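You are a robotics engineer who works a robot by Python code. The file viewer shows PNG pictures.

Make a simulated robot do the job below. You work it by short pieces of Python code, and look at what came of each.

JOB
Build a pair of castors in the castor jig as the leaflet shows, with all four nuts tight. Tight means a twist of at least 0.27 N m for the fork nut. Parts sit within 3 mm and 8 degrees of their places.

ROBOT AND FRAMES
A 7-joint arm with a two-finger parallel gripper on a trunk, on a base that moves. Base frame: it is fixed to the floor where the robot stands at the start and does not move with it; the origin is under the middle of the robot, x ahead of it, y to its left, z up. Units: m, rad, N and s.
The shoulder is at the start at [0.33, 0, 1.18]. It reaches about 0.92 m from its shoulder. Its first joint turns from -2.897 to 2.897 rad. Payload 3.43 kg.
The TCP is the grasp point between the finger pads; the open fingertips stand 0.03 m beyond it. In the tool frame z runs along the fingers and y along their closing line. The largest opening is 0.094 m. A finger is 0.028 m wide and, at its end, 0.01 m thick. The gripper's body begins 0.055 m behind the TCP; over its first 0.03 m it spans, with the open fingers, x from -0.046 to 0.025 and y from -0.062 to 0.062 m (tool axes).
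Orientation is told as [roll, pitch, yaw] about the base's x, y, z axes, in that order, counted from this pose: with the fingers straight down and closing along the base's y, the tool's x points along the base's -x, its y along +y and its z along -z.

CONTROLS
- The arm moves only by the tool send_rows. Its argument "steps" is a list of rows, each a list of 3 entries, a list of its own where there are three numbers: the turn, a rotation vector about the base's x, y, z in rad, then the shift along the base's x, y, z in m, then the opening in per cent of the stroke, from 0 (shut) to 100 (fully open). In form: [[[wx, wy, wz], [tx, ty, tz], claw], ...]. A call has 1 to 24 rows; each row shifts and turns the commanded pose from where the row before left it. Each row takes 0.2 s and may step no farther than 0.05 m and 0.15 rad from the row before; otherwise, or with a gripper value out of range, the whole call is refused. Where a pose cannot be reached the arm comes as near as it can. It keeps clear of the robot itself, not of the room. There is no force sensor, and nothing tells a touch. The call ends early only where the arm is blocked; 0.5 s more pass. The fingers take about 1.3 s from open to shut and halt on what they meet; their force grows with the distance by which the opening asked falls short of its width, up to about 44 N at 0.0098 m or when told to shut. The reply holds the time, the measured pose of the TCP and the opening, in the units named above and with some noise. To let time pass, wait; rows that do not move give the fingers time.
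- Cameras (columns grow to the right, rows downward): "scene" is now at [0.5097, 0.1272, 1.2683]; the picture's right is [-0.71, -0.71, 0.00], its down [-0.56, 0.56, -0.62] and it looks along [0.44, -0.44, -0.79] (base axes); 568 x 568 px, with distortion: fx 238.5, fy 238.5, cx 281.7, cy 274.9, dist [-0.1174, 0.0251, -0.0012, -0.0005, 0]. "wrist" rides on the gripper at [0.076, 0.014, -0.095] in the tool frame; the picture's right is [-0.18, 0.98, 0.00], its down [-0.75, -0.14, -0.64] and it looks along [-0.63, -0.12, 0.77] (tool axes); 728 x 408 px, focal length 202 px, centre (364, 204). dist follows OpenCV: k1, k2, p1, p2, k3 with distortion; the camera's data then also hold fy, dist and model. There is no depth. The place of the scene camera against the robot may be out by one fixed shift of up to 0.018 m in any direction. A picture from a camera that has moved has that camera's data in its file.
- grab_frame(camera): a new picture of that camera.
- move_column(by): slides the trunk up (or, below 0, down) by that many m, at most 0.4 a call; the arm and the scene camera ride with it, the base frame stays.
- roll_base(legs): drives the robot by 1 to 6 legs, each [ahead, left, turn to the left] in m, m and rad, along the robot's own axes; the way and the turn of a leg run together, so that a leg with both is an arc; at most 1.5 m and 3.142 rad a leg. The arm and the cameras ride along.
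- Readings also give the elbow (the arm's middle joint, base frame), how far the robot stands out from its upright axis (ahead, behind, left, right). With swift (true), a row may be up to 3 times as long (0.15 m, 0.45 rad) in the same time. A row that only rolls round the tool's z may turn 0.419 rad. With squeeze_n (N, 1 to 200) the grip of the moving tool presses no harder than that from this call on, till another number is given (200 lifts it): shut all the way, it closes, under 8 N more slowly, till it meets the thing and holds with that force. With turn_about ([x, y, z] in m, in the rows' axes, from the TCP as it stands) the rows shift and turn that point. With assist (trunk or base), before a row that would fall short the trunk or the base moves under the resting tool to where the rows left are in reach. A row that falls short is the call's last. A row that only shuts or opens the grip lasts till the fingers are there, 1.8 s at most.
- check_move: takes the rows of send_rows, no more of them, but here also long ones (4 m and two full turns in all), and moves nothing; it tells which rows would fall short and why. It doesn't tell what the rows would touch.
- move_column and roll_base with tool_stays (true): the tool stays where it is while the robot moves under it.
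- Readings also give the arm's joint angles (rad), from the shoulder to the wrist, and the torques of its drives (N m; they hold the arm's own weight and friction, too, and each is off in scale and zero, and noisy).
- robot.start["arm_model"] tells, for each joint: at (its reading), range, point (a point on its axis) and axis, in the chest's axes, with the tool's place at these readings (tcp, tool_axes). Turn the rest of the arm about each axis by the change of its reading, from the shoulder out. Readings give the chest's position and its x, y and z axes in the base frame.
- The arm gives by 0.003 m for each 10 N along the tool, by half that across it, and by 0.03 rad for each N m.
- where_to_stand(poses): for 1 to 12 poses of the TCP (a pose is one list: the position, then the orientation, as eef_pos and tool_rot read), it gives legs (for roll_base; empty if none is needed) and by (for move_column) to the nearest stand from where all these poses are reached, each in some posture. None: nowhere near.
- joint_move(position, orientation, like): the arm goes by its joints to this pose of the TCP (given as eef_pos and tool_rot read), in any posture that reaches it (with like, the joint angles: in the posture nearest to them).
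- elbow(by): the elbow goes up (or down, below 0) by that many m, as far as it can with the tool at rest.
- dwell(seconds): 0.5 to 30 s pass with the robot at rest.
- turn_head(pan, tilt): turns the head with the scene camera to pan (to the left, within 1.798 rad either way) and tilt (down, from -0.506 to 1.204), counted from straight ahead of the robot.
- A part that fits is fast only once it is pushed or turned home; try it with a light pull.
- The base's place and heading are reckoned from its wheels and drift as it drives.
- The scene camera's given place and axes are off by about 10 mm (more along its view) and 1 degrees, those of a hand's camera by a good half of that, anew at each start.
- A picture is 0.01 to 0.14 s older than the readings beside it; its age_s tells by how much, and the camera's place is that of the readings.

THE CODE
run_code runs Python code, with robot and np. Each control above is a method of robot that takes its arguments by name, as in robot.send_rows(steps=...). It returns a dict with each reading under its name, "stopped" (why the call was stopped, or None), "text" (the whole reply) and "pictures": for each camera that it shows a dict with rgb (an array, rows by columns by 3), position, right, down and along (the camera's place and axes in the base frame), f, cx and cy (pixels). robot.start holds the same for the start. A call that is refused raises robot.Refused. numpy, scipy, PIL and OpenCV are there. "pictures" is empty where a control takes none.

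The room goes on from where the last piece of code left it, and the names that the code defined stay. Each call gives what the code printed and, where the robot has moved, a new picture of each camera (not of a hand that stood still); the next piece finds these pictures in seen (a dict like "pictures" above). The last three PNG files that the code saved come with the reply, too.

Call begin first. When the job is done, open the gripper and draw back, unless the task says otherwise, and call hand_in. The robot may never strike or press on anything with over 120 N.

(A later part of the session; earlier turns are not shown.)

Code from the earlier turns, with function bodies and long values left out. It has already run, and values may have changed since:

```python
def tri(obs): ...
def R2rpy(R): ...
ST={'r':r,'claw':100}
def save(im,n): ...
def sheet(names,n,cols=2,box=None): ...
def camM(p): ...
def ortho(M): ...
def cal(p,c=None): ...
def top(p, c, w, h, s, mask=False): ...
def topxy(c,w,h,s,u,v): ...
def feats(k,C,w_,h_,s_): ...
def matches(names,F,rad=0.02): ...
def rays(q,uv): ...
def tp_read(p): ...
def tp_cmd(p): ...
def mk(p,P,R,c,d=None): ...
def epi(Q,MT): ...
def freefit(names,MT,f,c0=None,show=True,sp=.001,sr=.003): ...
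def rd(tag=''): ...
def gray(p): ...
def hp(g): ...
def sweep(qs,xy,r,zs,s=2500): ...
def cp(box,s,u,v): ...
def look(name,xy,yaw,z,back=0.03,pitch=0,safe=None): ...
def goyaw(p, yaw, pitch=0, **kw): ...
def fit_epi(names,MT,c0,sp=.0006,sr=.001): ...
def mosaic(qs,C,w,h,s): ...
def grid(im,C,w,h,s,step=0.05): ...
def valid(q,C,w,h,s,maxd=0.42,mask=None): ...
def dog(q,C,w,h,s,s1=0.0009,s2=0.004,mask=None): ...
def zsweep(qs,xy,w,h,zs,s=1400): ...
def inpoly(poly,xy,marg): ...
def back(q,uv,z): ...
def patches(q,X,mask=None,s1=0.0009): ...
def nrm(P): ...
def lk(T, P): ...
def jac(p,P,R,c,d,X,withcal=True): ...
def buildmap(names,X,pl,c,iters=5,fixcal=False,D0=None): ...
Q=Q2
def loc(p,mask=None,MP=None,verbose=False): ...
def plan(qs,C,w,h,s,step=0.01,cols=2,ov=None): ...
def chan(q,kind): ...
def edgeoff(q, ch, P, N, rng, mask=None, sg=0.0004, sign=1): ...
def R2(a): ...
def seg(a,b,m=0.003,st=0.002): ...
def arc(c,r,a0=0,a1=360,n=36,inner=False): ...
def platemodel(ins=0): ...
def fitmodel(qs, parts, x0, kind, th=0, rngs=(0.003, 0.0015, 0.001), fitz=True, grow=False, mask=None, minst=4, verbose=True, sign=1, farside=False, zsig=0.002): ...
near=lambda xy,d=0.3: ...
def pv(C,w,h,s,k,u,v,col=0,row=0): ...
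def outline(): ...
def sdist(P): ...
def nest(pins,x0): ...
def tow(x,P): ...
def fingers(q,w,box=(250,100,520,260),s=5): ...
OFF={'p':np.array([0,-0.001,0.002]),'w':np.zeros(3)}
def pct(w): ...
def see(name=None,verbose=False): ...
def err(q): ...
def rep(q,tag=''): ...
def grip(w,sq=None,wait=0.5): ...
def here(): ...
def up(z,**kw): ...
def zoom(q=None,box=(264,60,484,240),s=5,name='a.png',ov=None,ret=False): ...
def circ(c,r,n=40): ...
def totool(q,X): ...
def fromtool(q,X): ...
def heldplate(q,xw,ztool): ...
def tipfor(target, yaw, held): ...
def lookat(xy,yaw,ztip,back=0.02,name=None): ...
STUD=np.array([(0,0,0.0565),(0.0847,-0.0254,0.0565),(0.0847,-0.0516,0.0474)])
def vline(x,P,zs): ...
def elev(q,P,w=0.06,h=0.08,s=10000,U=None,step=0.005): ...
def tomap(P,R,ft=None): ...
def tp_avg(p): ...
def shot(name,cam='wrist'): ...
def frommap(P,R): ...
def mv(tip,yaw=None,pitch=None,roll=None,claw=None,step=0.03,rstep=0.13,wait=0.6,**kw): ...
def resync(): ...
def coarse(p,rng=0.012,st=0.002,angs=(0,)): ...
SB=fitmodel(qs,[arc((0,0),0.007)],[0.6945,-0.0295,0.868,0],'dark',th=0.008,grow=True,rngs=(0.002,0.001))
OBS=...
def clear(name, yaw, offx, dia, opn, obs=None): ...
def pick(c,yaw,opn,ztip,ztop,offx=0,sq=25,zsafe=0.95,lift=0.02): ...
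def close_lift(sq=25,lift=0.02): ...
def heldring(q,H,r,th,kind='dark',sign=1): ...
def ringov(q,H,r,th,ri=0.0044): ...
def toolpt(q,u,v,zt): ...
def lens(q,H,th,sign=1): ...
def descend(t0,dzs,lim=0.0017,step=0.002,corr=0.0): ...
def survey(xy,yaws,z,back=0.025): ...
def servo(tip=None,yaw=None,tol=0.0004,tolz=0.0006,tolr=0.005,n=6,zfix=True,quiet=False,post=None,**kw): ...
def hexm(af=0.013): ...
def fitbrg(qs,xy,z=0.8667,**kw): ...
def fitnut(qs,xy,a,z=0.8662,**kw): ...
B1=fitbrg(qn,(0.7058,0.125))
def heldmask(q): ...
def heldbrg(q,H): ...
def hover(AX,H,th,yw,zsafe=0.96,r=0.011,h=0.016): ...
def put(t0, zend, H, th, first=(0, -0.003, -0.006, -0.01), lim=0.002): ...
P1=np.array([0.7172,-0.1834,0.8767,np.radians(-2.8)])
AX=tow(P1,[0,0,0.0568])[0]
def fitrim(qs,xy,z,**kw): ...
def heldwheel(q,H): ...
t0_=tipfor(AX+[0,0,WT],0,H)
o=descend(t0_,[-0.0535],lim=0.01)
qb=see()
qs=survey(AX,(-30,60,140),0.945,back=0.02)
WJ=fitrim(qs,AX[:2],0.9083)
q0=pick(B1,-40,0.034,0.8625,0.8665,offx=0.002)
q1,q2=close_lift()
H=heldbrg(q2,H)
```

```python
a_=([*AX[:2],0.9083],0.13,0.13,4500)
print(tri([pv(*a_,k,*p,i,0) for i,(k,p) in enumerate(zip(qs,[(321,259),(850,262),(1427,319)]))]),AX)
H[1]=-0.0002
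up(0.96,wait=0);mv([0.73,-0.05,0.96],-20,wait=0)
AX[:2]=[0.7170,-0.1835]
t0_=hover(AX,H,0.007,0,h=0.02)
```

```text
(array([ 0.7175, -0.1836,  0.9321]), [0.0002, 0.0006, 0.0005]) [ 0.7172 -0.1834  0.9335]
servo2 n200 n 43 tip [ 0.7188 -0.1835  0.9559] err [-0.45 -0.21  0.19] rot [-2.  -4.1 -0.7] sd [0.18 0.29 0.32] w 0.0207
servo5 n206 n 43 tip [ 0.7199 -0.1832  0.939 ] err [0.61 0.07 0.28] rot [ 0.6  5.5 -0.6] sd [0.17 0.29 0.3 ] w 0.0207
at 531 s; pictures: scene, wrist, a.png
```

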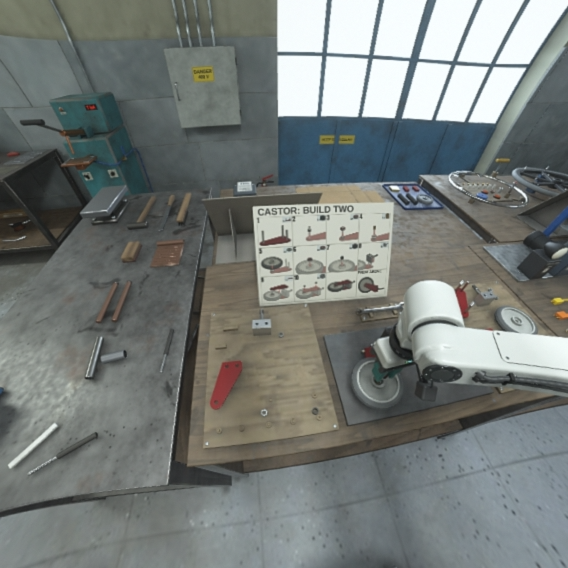

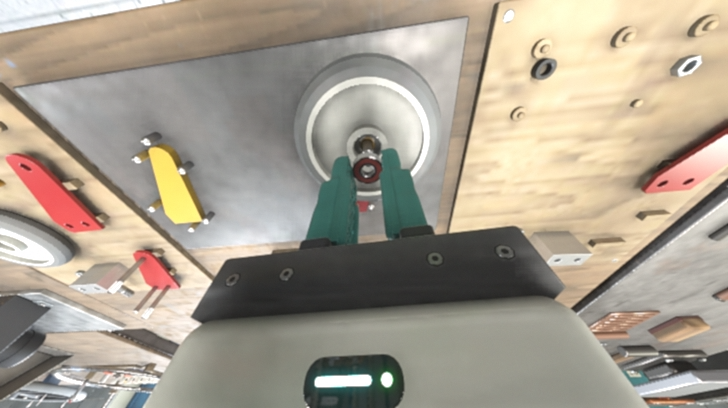

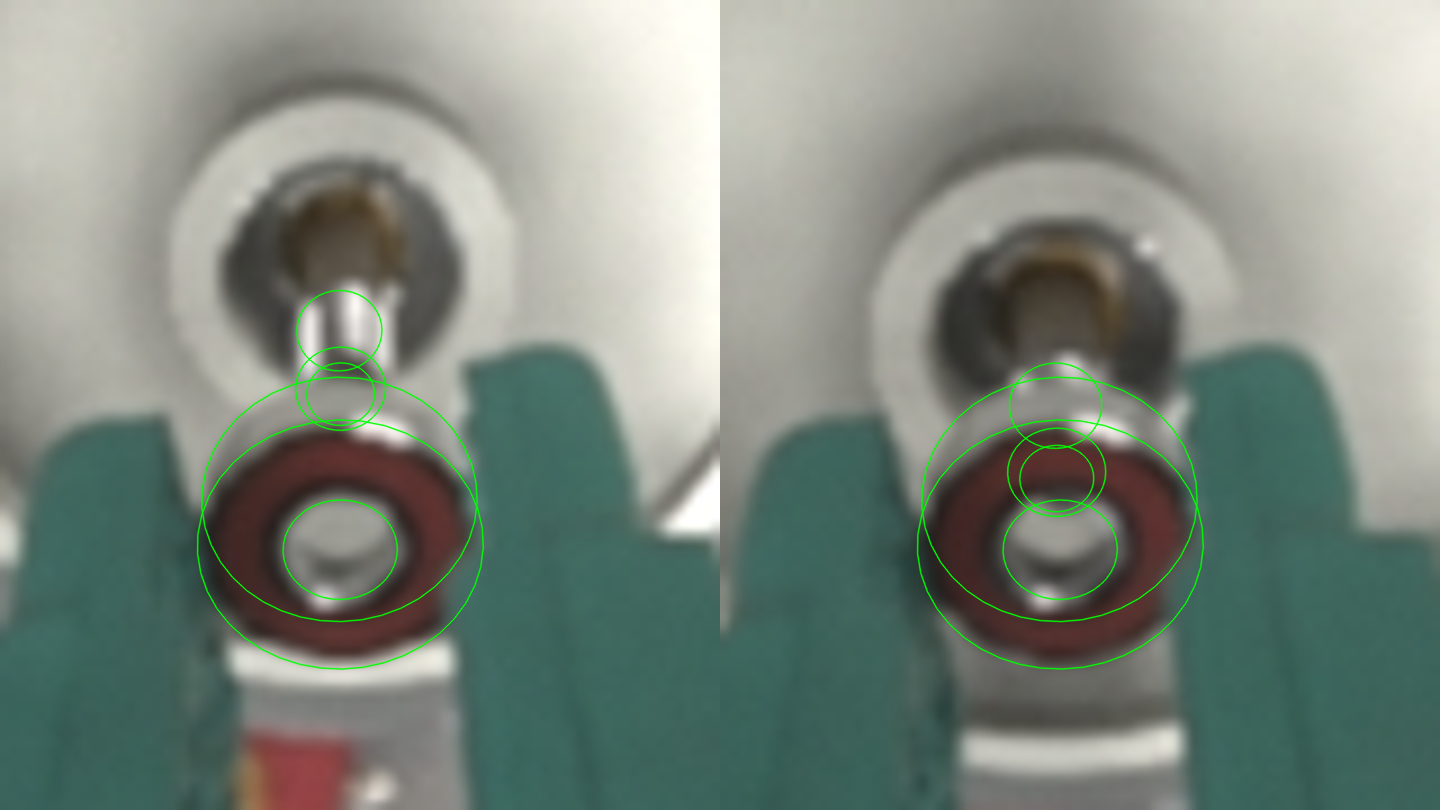

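```python
t0_[1]+=0.0003;OFF['p'][0]+=0.0003
o,ok=put(t0_,0.9082,H,0.007);print(ok)
qa=o[-1]
if ok:
    grip(0.034);qb=see();up(0.945,step=0.015);qc=see()
    save(np.hstack([zoom(k,(330,115,410,205),7,ret=True) for k in (qa,qb,qc)]),'a.png')
```

```text
dz 0.0 n207 n 44 tip [ 0.7188 -0.1831  0.9359] err [-0.48 -0.09  0.22] rot [0.3 6.1 0.2] sd [0.17 0.28 0.3 ] w 0.0207
dz -3.0 n208 n 43 tip [ 0.719  -0.1831  0.9326] err [-0.33 -0.15 -0.12] rot [ 0.6  5.9 -0.4] sd [0.17 0.27 0.29] w 0.0207
dz -6.0 n209 n 42 tip [ 0.7192 -0.1834  0.9301] err [-0.07 -0.38  0.35] rot [-0.   5.9 -0.4] sd [0.17 0.28 0.29] w 0.0207
dz -10.0 n210 n 39 tip [ 0.7198 -0.1834  0.9257] err [ 0.48 -0.39 -0.03] rot [ 1.1  5.4 -0.1] sd [0.17 0.28 0.29] w 0.0207
dz -16.6 n211 n 39 tip [ 0.7199 -0.183   0.9194] err [0.6  0.02 0.37] rot [-0.5  7.2 -0.5] sd [0.17 0.28 0.28] w 0.0207
dz -23.3 n212 n 35 tip [ 0.7197 -0.1836  0.9123] err [ 0.38 -0.55 -0.06] rot [ 0.7  5.7 -0.3] sd [0.16 0.27 0.27] w 0.0207
dz -25.3 n213 n 35 tip [ 0.7192 -0.1828  0.9108] err [-0.1   0.24  0.42] rot [ 0.6  5.6 -0.5] sd [0.16 0.27 0.27] w 0.0207
True
grip 0.0347
at 542 s; pictures: scene, wrist, a.png
```

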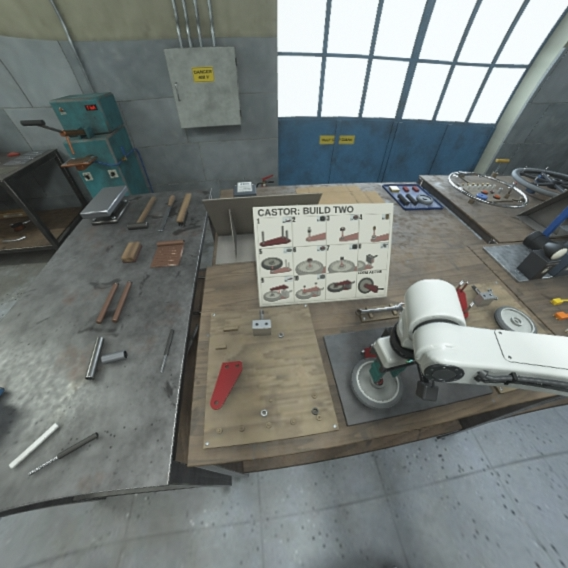

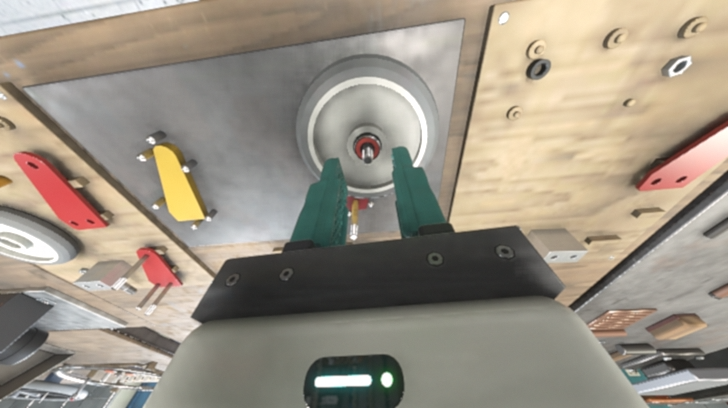

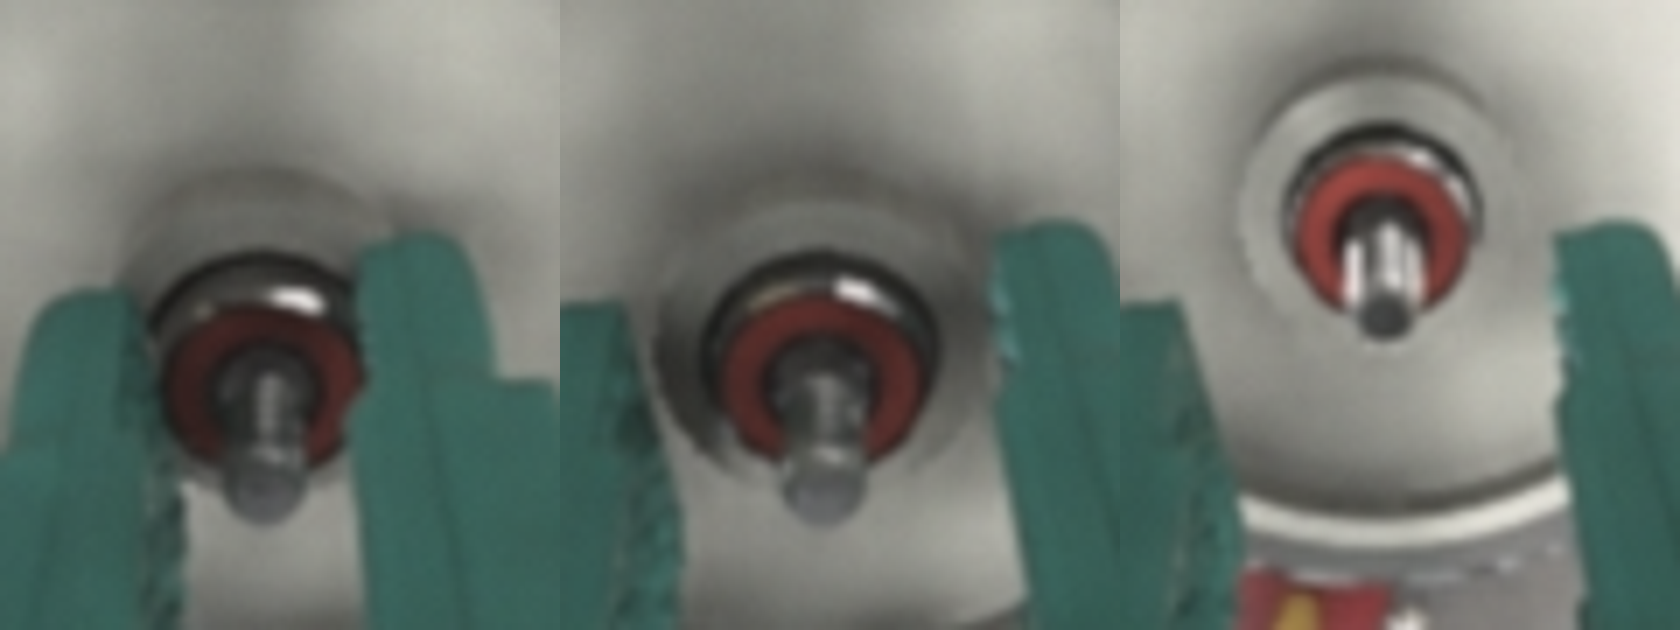

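```python
grip(0.0135)
c_=np.array([0.7172,-0.1833])
q=servo(np.r_[c_,0.938],0,n=4)
q=servo(np.r_[c_,0.918],0,n=3,step=0.005)
o=descend(np.r_[c_,0],[0.914,0.912,0.910,0.908,0.906],lim=0.0035,step=0.002)
up(0.945,step=0.01);grip(0.06);qc=see()
save(np.hstack([zoom(k,(330,115,410,205),7,ret=True) for k in (q,o[-1],qc)]),'a.png')
```

```text
grip 0.0136
servo3 n219 n 44 tip [ 0.7172 -0.1842  0.9383] err [-0.01 -0.92  0.3 ] rot [-1.2 -1.4 -0.2] sd [0.17 0.27 0.3 ] w 0.0136
servo1 n221 n 38 tip [ 0.717  -0.1836  0.9181] err [-0.16 -0.29  0.15] rot [-1.3 -2.  -0.4] sd [0.18 0.29 0.29] w 0.0136
dz 914.0 n222 n 35 tip [ 0.7175 -0.1836  0.9143] err [ 0.31 -0.25  0.35] rot [-1.5 -1.9 -0.5] sd [0.17 0.28 0.28] w 0.0136
dz 912.0 n223 n 34 tip [ 0.7171 -0.1832  0.9116] err [-0.13  0.07 -0.35] rot [-0.7 -2.  -0.1] sd [0.17 0.27 0.27] w 0.0136
dz 910.0 n224 n 32 tip [ 0.7171 -0.1832  0.9105] err [-0.07  0.07  0.46] rot [-1.5 -1.   0.1] sd [0.17 0.28 0.28] w 0.0136
dz 908.0 n225 n 32 tip [ 0.7172 -0.1832  0.9104] err [0.02 0.05 2.37] rot [-1.6 -1.1  0.2] sd [0.17 0.28 0.28] w 0.0136
dz 906.0 n226 n 32 tip [ 0.7174 -0.1832  0.9102] err [0.22 0.13 4.23] rot [-1.7 -1.   0.3] sd [0.17 0.28 0.28] w 0.0136
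LAG
grip 0.0606
at 561 s; pictures: scene, wrist, a.png
```

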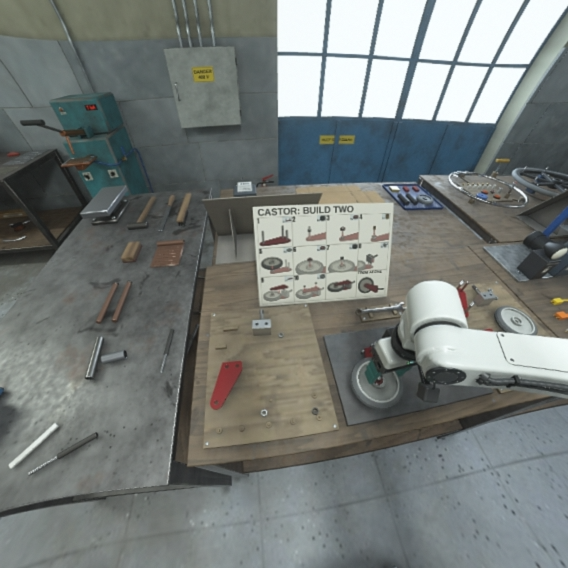

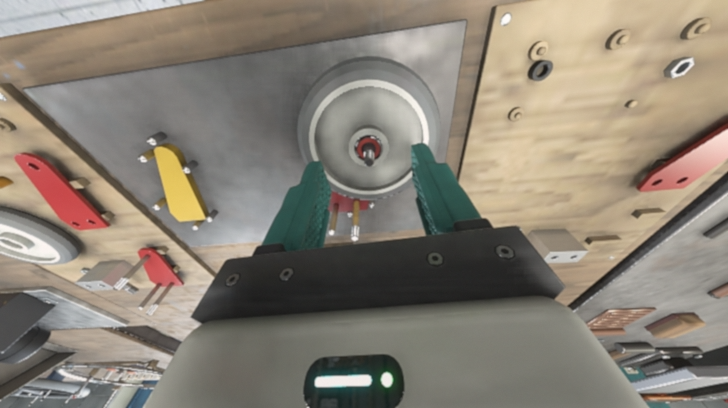

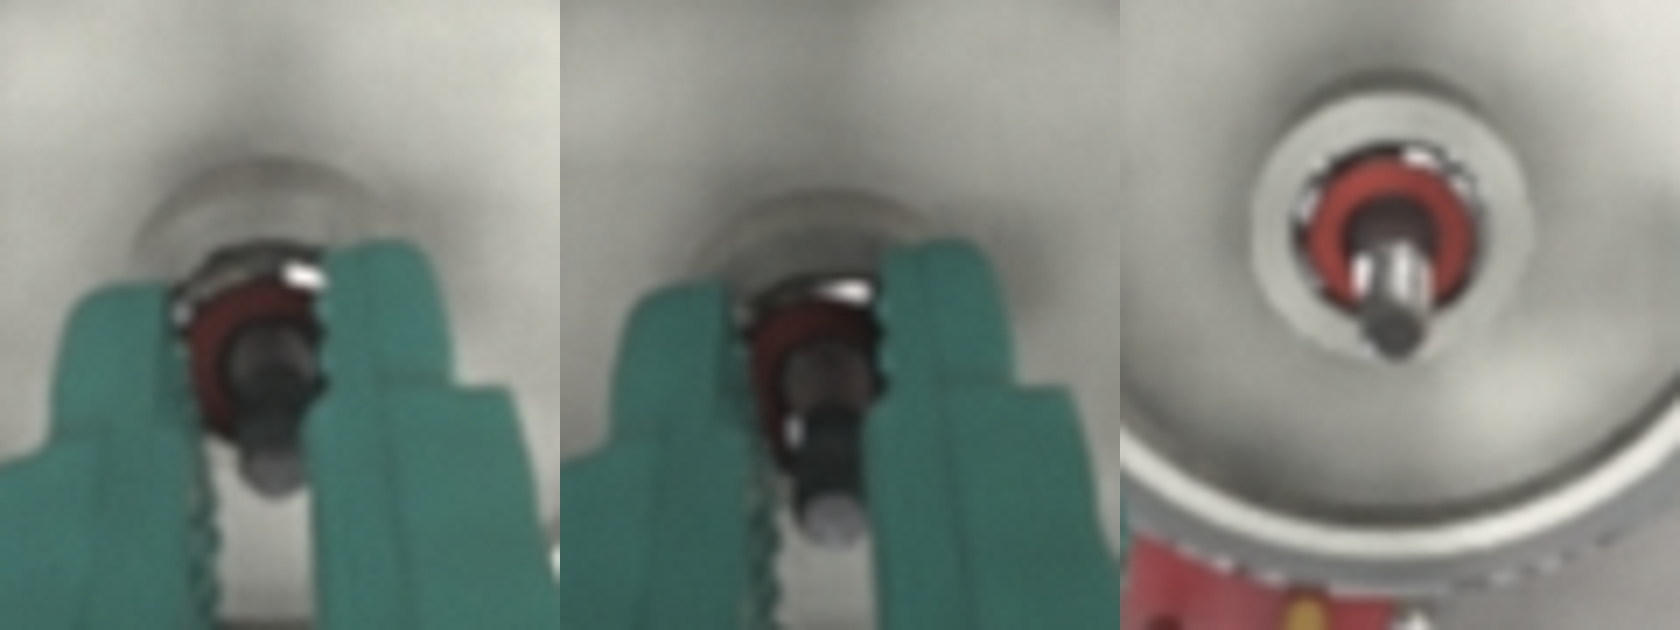

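```python
for k in ('brg1','brg2','sleeve','wheel'): OBS.pop(k,None)
for y in (0,10,20,25,30,40,50,190,200,210): print(y,[clear('SB',y,o,0.0144,0.026) for o in (-0.008,-0.006,-0.004,0,0.004,0.006,0.008)])
```

```text
0 [(-0.0048, 'pegB'), (-0.0048, 'pegB'), (-0.0048, 'pegB'), (-0.0046, 'pegB'), (-0.0014, 'pegB'), (0.0005, 'pegB'), (0.0025, 'pegB')]
10 [(-0.0021, 'pegB'), (-0.0021, 'pegB'), (-0.0021, 'pegB'), (-0.0019, 'pegB'), (0.0005, 'pegB'), (0.0022, 'pegB'), (0.0036, 'pegC')]
20 [(0.0006, 'pegB'), (0.0006, 'pegB'), (0.0006, 'pegB'), (0.0008, 'pegB'), (0.0026, 'pegB'), (0.0027, 'pegC'), (0.0007, 'pegC')]
25 [(-0.0002, 'pegB'), (-0.0002, 'pegB'), (-0.0002, 'pegB'), (0.0001, 'pegB'), (0.0021, 'pegB'), (0.0009, 'pegC'), (-0.0011, 'pegC')]
30 [(-0.0015, 'pegB'), (-0.0015, 'pegB'), (-0.0015, 'pegB'), (-0.0013, 'pegB'), (0.001, 'pegB'), (-0.001, 'pegC'), (-0.003, 'pegC')]
40 [(-0.0042, 'pegB'), (-0.0042, 'pegB'), (-0.0042, 'pegB'), (-0.004, 'pegB'), (-0.001, 'pegB'), (-0.0017, 'pegC'), (-0.0018, 'pegC')]
50 [(-0.0063, 'pegB'), (-0.0063, 'pegB'), (-0.0063, 'pegB'), (-0.0063, 'pegB'), (-0.0026, 'pegB'), (-0.0006, 'pegB'), (0.0014, 'pegB')]
190 [(0.0036, 'pegC'), (0.0022, 'pegB'), (0.0005, 'pegB'), (-0.0019, 'pegB'), (-0.0021, 'pegB'), (-0.0021, 'pegB'), (-0.0021, 'pegB')]
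200 [(0.0007, 'pegC'), (0.0027, 'pegC'), (0.0026, 'pegB'), (0.0008, 'pegB'), (0.0006, 'pegB'), (0.0006, 'pegB'), (0.0006, 'pegB')]
210 [(-0.003, 'pegC'), (-0.001, 'pegC'), (0.001, 'pegB'), (-0.0013, 'pegB'), (-0.0015, 'pegB'), (-0.0015, 'pegB'), (-0.0015, 'pegB')]
at 561 s; pictures: none, as the robot has not moved
```

```python
print(clear('SB',18,0.005,0.0144,0.023))
up(0.955,wait=0)
SB[2]=0.8675
q0=pick(SB,18,0.023,0.8618,0.8675,offx=0.005)
q1,q2=close_lift()
H=totool(q1,SB[:3])[0];print(H)
H=heldring(q2,H,0.0072,0.0078);print(H)
save(np.hstack([zoom(k,(335,125,405,195),9,ov=ringov(k,H,0.0072,0.0078),ret=True) for k in (q0,q1,q2)]),'b.png')
```

```text
(0.0029, 'pegB')
servo2 n230 n 17 tip [ 0.6989 -0.0283  0.8877] err [-0.46  0.02  0.16] rot [-0.7 -0.6 -0.6] sd [0.17 0.18 0.26] w 0.0236
servo0 n231 n 14 tip [ 0.6993 -0.0285  0.8717] err [-0.08 -0.18  0.23] rot [ 0.  -1.2 -0.4] sd [0.19 0.2  0.25] w 0.0236
servo1 n233 n 13 tip [ 0.6995 -0.0281  0.8622] err [0.14 0.24 0.44] rot [-0.2 -0.1 -0.6] sd [0.2  0.19 0.25] w 0.0236
grip 0.0133
shut n234 n 14 tip [ 0.6998 -0.028   0.8617] err [ 0.4   0.32 -0.1 ] rot [-0.  -0.4  0.4] sd [0.19 0.19 0.24] w 0.0133
lifted n235 n 17 tip [ 0.6983 -0.0277  0.8814] err [-1.09  0.57 -0.41] rot [-1.  -0.5 -0.5] sd [0.16 0.18 0.24] w 0.0133
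[ 0.0055 -0.0002  0.0242]
fit [ 0.6932 -0.0294  0.8872] ang 0.00 grow -0.00 n 31 med 0.07 parts [-0.07]
[ 0.0053 -0.      0.0242]
at 576 s; pictures: scene, wrist, b.png
```

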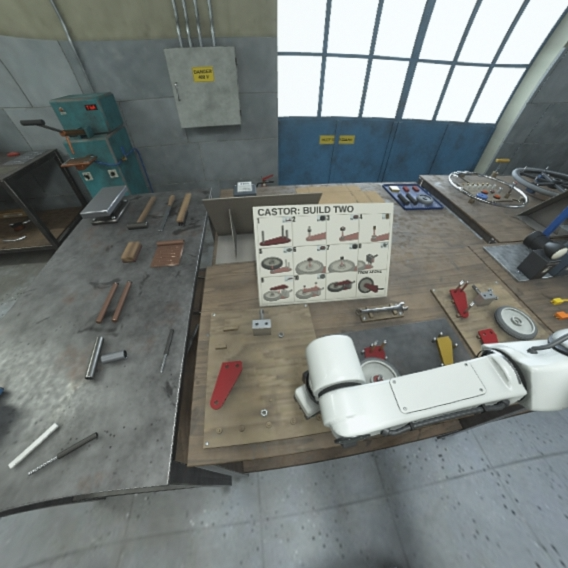

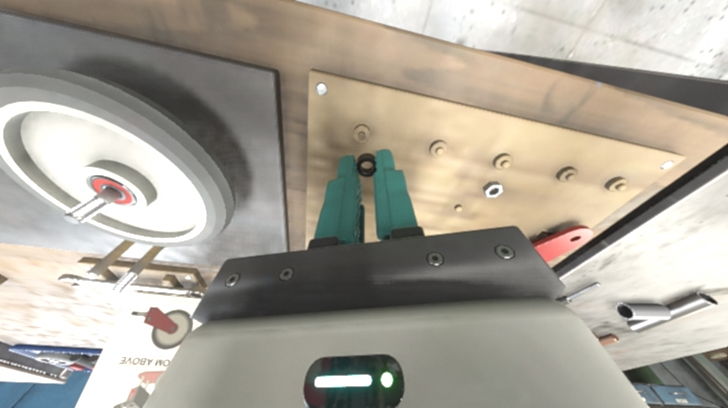

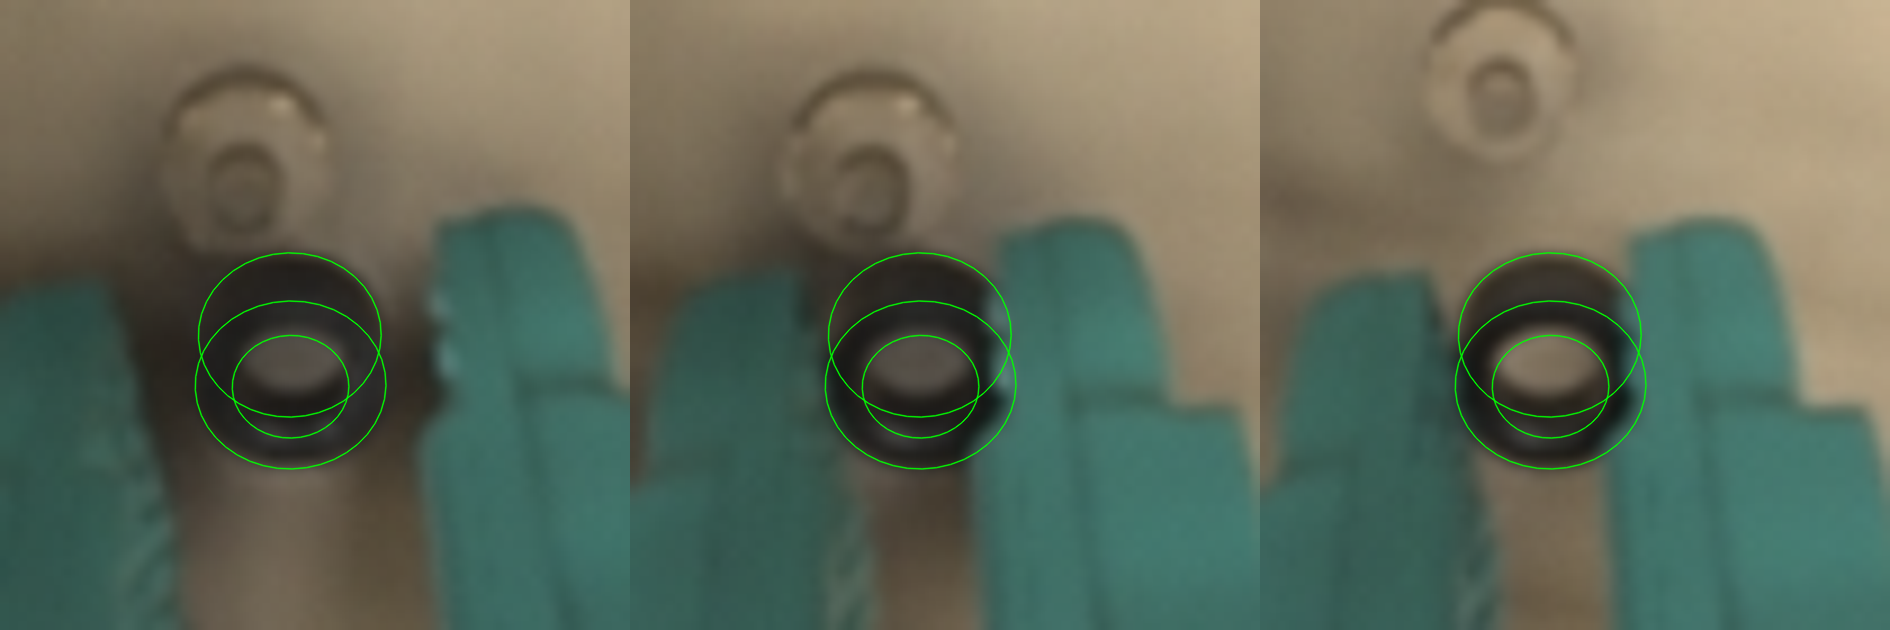

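```python
H[1]=-0.0002;AX[:2]=[0.7172,-0.1832]
t0_=hover(AX,H,0.0078,0,r=0.0072,h=0.016)
e,w=err(ST['q'])
if np.hypot(*e[:2])<0.0008:
    o,ok=put(t0_,0.9106,H,0.0078);print(ok)
    save(np.hstack([zoom(k,(335,125,405,205),7,ret=True) for k in (o[1],o[min(3,len(o)-1)],o[-1])]),'b.png')
```

```text
servo1 n237 n 45 tip [ 0.7224 -0.1827  0.9514] err [-0.18  0.32 -0.07] rot [ 1.3  1.1 -4.3] sd [0.17 0.29 0.31] w 0.0133
servo0 n238 n 43 tip [ 0.7225 -0.1828  0.9385] err [-0.04  0.22 -0.02] rot [ 1.   1.7 -4.2] sd [0.17 0.28 0.3 ] w 0.0133
dz 0.0 n239 n 41 tip [ 0.7231 -0.1828  0.9361] err [0.57 0.16 0.57] rot [ 1.1  1.5 -3.3] sd [0.17 0.28 0.3 ] w 0.0133
dz -3.0 n240 n 40 tip [ 0.7233 -0.1828  0.932 ] err [ 0.79  0.22 -0.5 ] rot [ 1.3  2.  -3.8] sd [0.17 0.28 0.29] w 0.0133
dz -6.0 n241 n 40 tip [ 0.7228 -0.1817  0.9293] err [ 0.29  1.28 -0.2 ] rot [-0.8  1.5 -4.2] sd [0.17 0.28 0.29] w 0.0133
dz -10.0 n242 n 40 tip [ 0.7232 -0.1823  0.926 ] err [0.62 0.73 0.47] rot [ 1.2  1.6 -3.5] sd [0.17 0.28 0.28] w 0.0133
dz -15.5 n243 n 39 tip [ 0.7234 -0.1823  0.9208] err [0.84 0.66 0.74] rot [ 1.3  1.9 -3.2] sd [0.17 0.28 0.28] w 0.0133
dz -20.9 n244 n 35 tip [ 0.7228 -0.1834  0.9158] err [ 0.3  -0.43  1.23] rot [ 1.   1.9 -3.4] sd [0.16 0.27 0.28] w 0.0133
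dz -22.9 n245 n 35 tip [ 0.7222 -0.1832  0.9132] err [-0.37 -0.21  0.59] rot [ 1.2  1.7 -4.2] sd [0.16 0.27 0.27] w 0.0133
True
at 592 s; pictures: scene, wrist, a.png, b.png
```

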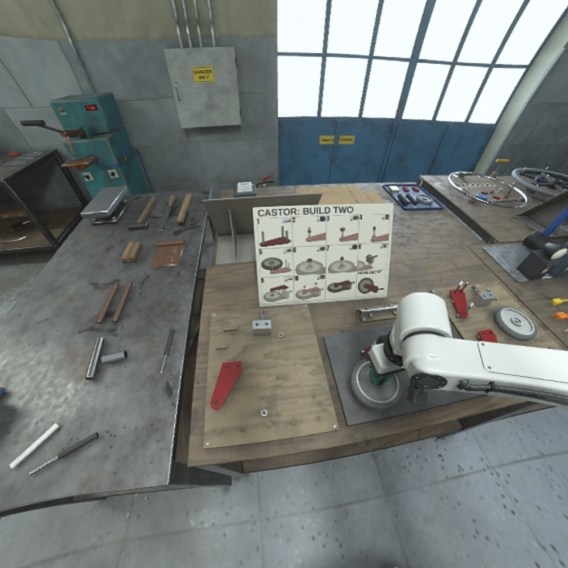

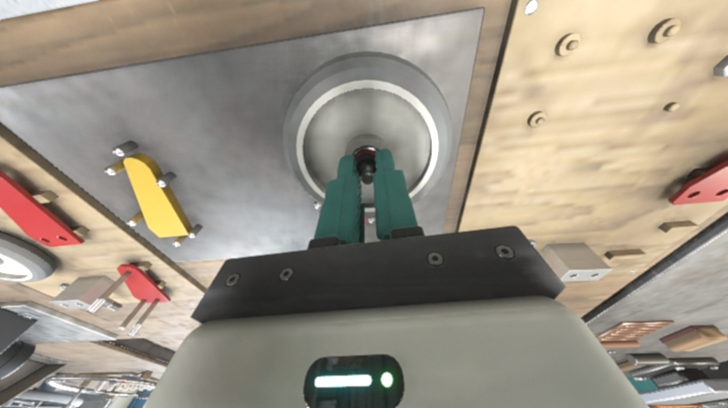

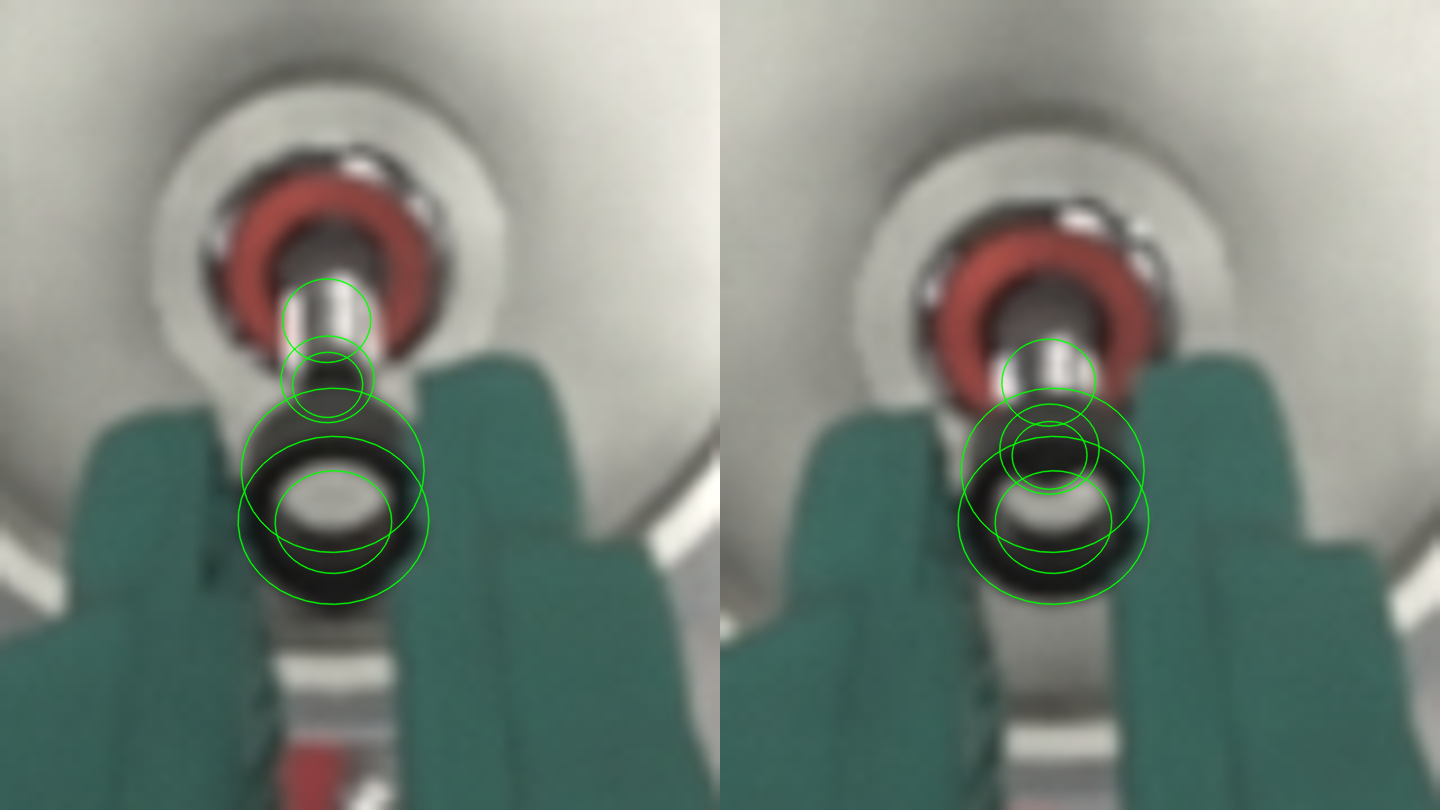

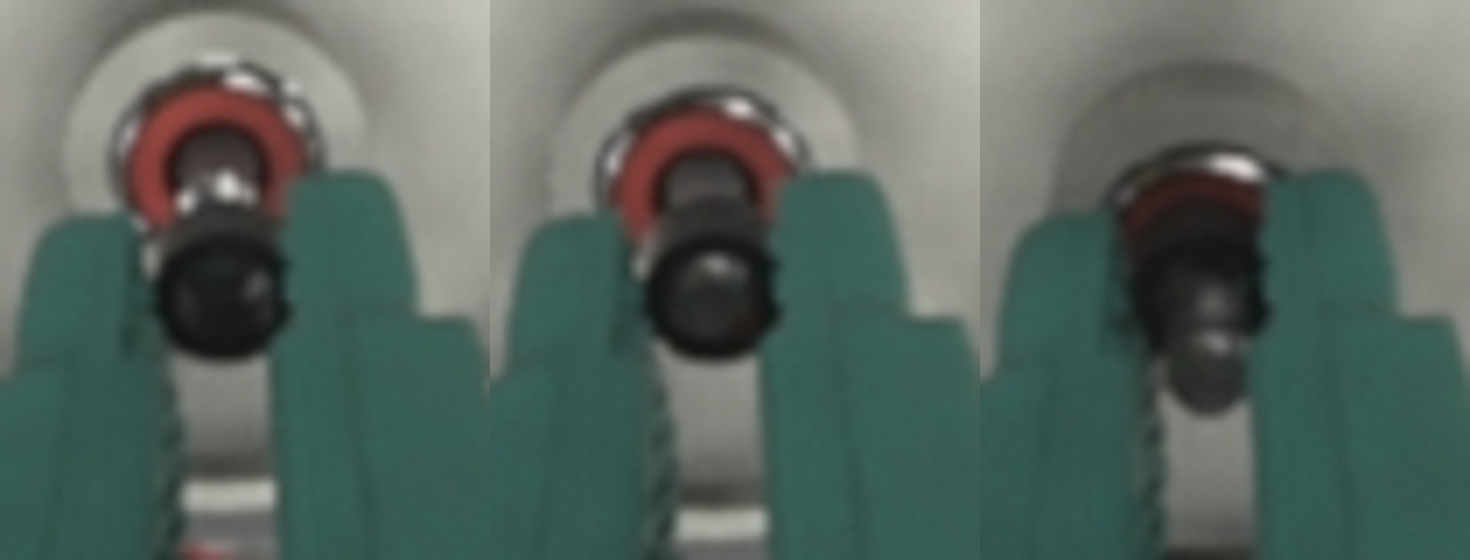

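```python
grip(0.03);up(0.955,step=0.015);grip(0.094)
qs=survey((0.795,-0.222),(-10,80,170),0.95,back=0.02)
P1n=fitmodel(qs,platemodel(-0.0003),P1,'red',th=0.004,fitz=False);print(P1)
save(plan(qs,[0.80,-0.225,0.9325],0.06,0.05,10000,step=0.01,cols=3,ov=[circ(tow(P1,STUD[1])[0],0.003)]),'b.png')
up(0.96,wait=0);mv([0.93,0.05,0.96],120,wait=0)
qb=survey((0.93,0.055),(120,30,-50),0.93,back=0.02)
save(plan(qb,[0.945,0.055,0.90],0.07,0.09,9000,step=0.01,cols=3),'a.png')
```

```text
grip 0.0302
grip 0.0938
 n246 n 40 tip [ 0.8133 -0.2254  0.9486] err [-1.41  0.03 -1.39] rot [2.2 2.9 3. ] sd [0.18 0.19 0.22] w 0.0938
 n247 n 17 tip [ 0.7989 -0.2009  0.9496] err [ 0.44  1.44 -0.42] rot [-3.2  3.4 -3.7] sd [0.21 0.34 0.38] w 0.0938
 n248 n 35 tip [ 0.7747 -0.2173  0.95  ] err [-0.56  1.2  -0.04] rot [-1.8  2.2 -5.3] sd [0.16 0.2  0.21] w 0.0938
fit [ 0.7182 -0.1832  0.8767] ang -3.09 grow -0.00 n 162 med 0.20 parts [-0.11, -0.12, 0.0, -0.21, -0.01]
[ 0.7172 -0.1834  0.8767 -0.0489]
 n249 n 63 tip [0.9202 0.0747 0.93  ] err [ 0.23  2.39 -0.04] rot [ 2.2  1.7 -3.3] sd [0.13 0.15 0.08] w 0.0938
 n250 n 77 tip [0.9468 0.0657 0.9308] err [-0.51  0.68  0.75] rot [ 0.8  3.  -3.2] sd [0.11 0.14 0.14] w 0.0938
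 n251 n 64 tip [0.943  0.0404 0.9305] err [0.1  0.72 0.52] rot [ 2.2  0.4 -5.2] sd [0.11 0.13 0.09] w 0.0938
at 619 s; pictures: scene, wrist, b.png, a.png
```

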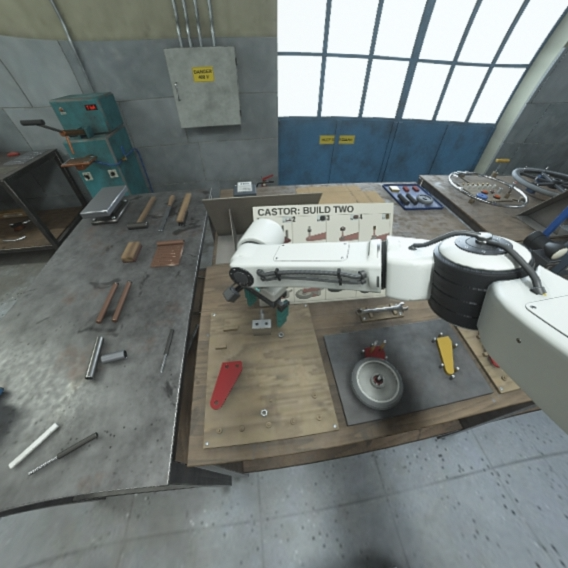

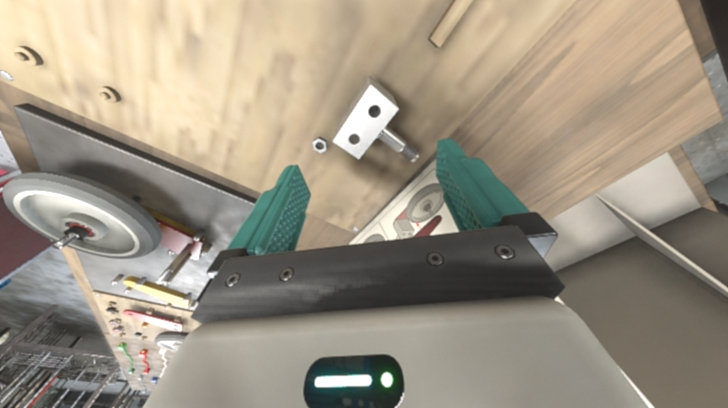

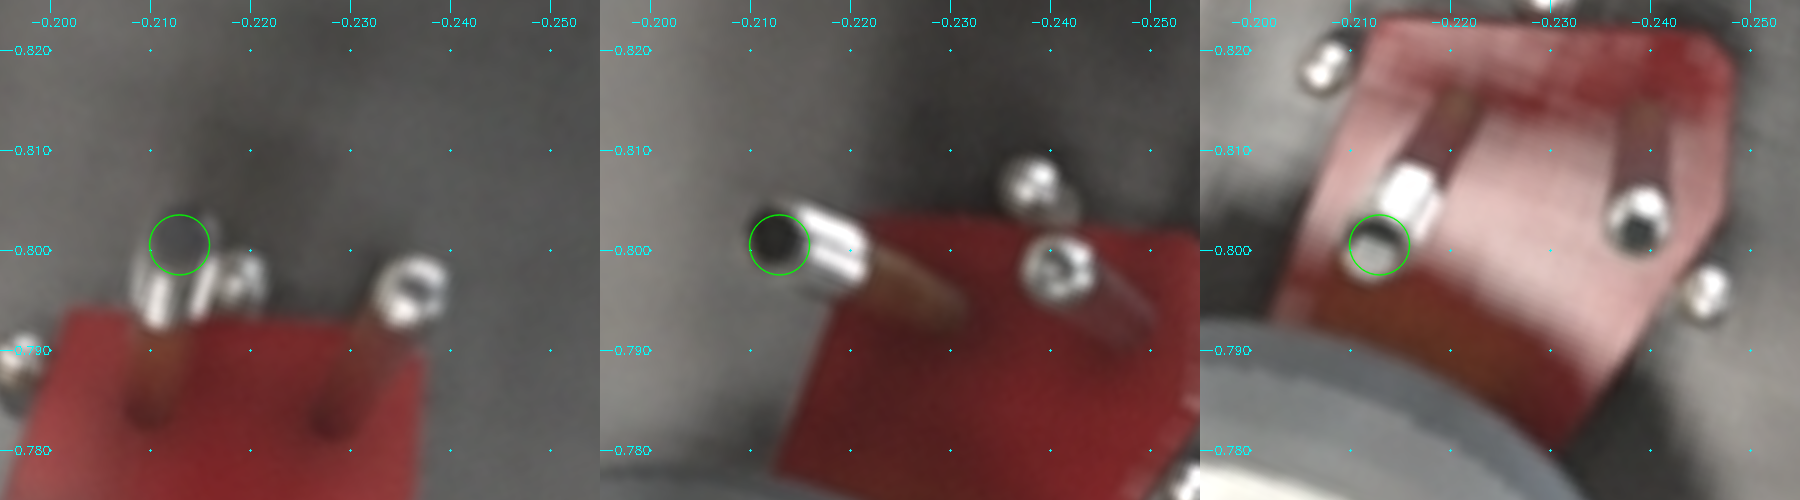

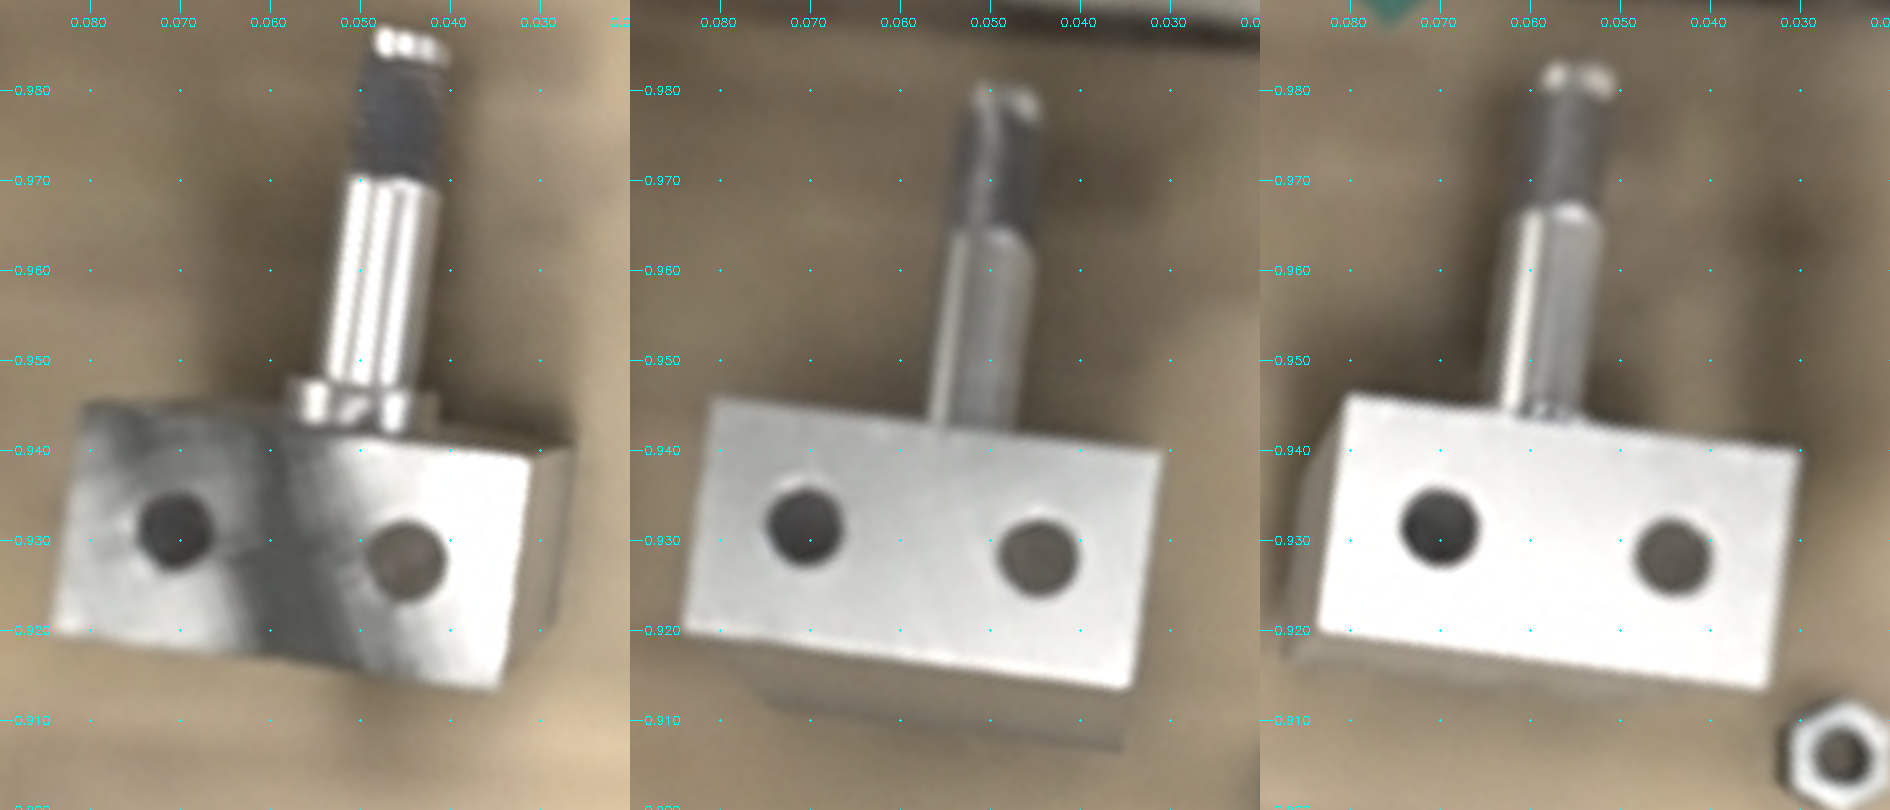

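```python
a_=([0.80,-0.225,0.9325],0.06,0.05,10000)
FK,e=tri([pv(*a_,k,*p,i,0) for i,(k,p) in enumerate(zip(qs,[(180,243),(776,238),(1374,252)]))]);print(FK,e)
PN,e=tri([pv(*a_,k,*p,i,0) for i,(k,p) in enumerate(zip(qs,[(420,290),(1055,268),(1640,231)]))]);print(PN,e,tow(P1,STUD))
def blockholes(): return [arc((0,0.013),0.0044,inner=True),arc((0,-0.013),0.0044,inner=True)]
BOX=np.array([(0.013,0.025,0),(-0.013,0.025,0),(-0.013,-0.025,0),(0.013,-0.025,0)])
def blockedges(): return [seg(BOX[i,:2],BOX[(i+1)%4,:2],0.002,0.0015) for i in range(4)]
BK=fitmodel(qb+[Q['p0'],Q['p1'],Q['n87']],blockholes(),[0.9297,0.0573,0.9005,np.radians(-7)],'lum',grow=True,rngs=(0.002,0.001))
BK2=fitmodel(qb[1:]+[Q['p0'],Q['p1'],Q['n87']],blockedges(),BK[:4],'lum',grow=True,rngs=(0.002,0.001))
```

```text
[ 0.8005 -0.2129  0.9338] [0.0003, 0.0005, 0.0003]
[ 0.7993 -0.2389  0.9242] [0.0003, 0.0002, 0.0] [[ 0.7172 -0.1834  0.9332]
 [ 0.8006 -0.2129  0.9332]
 [ 0.7993 -0.2391  0.9241]]
fit [0.9295 0.0574 0.9009] ang -7.47 grow 0.11 n 432 med 0.09 parts [0.02, -0.08]
fit [0.9296 0.0574 0.9007] ang -7.35 grow 0.14 n 431 med 0.10 parts [-0.09, 0.02, -0.1, 0.0]
at 619 s; pictures: none, as the robot has not moved
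```

```python
BK=np.array([0.9295,0.0574,0.9008,np.radians(-7.4)])
q0=pick(BK,-7.4,0.064,0.885,0.901,zsafe=0.93)
q1,q2=close_lift(sq=38,lift=0.02)
def heldblock(q,H,a):
    x=fitmodel([heldmask(q)],blockholes(),np.r_[fromtool(q,H)[0],R2rpy(q['R'])[2]+np.radians(a)],'lum',fitz=False,rngs=(0.0015,0.001),minst=2);return totool(q,x[:3])[0],np.degrees(x[3]-R2rpy(q['R'])[2])
H=totool(q1,BK[:3])[0];print(H)
H,HA=heldblock(q2,H,0);print(H,HA)
def blkov(k,H,th=0.041): return [fromtool(k,H+BOX),fromtool(k,H+BOX+[0,0,th]),fromtool(k,circ(H+[0,0.013,0],0.0045)),fromtool(k,circ(H-[0,0.013,0],0.0045))]
save(np.hstack([zoom(k,(300,110,440,220),6,ov=blkov(k,H),ret=True) for k in (q1,q2)]),'a.png')
```

```text
servo2 n254 n 68 tip [0.9296 0.0571 0.9207] err [ 0.14 -0.25 -0.35] rot [ 1.6 -0.4 -1.5] sd [0.11 0.16 0.15] w 0.0641
servo0 n255 n 63 tip [0.9296 0.0574 0.9047] err [ 0.08  0.04 -0.25] rot [ 1.8 -0.2 -1.6] sd [0.1  0.17 0.16] w 0.0641
servo0 n256 n 61 tip [0.9293 0.0575 0.8853] err [-0.21  0.08  0.29] rot [ 2.  -0.4 -1.8] sd [0.1  0.18 0.17] w 0.0641
grip 0.0495
shut n257 n 61 tip [0.9288 0.0575 0.8851] err [-0.67  0.13  0.1 ] rot [ 1.8  1.3 -1.7] sd [0.1  0.17 0.16] w 0.0495
lifted n258 n 64 tip [0.9295 0.0578 0.9052] err [-0.02  0.45  0.18] rot [ 1.6  1.  -1.4] sd [0.1  0.17 0.17] w 0.0495
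[-0.0007 -0.      0.0143]
fit [0.9295 0.0573 0.9209] ang -7.54 grow 0.00 n 72 med 0.09 parts [0.03, -0.0]
[-0.0001 -0.0005  0.0143] -0.05994057097501871
at 632 s; pictures: scene, wrist, a.png
```

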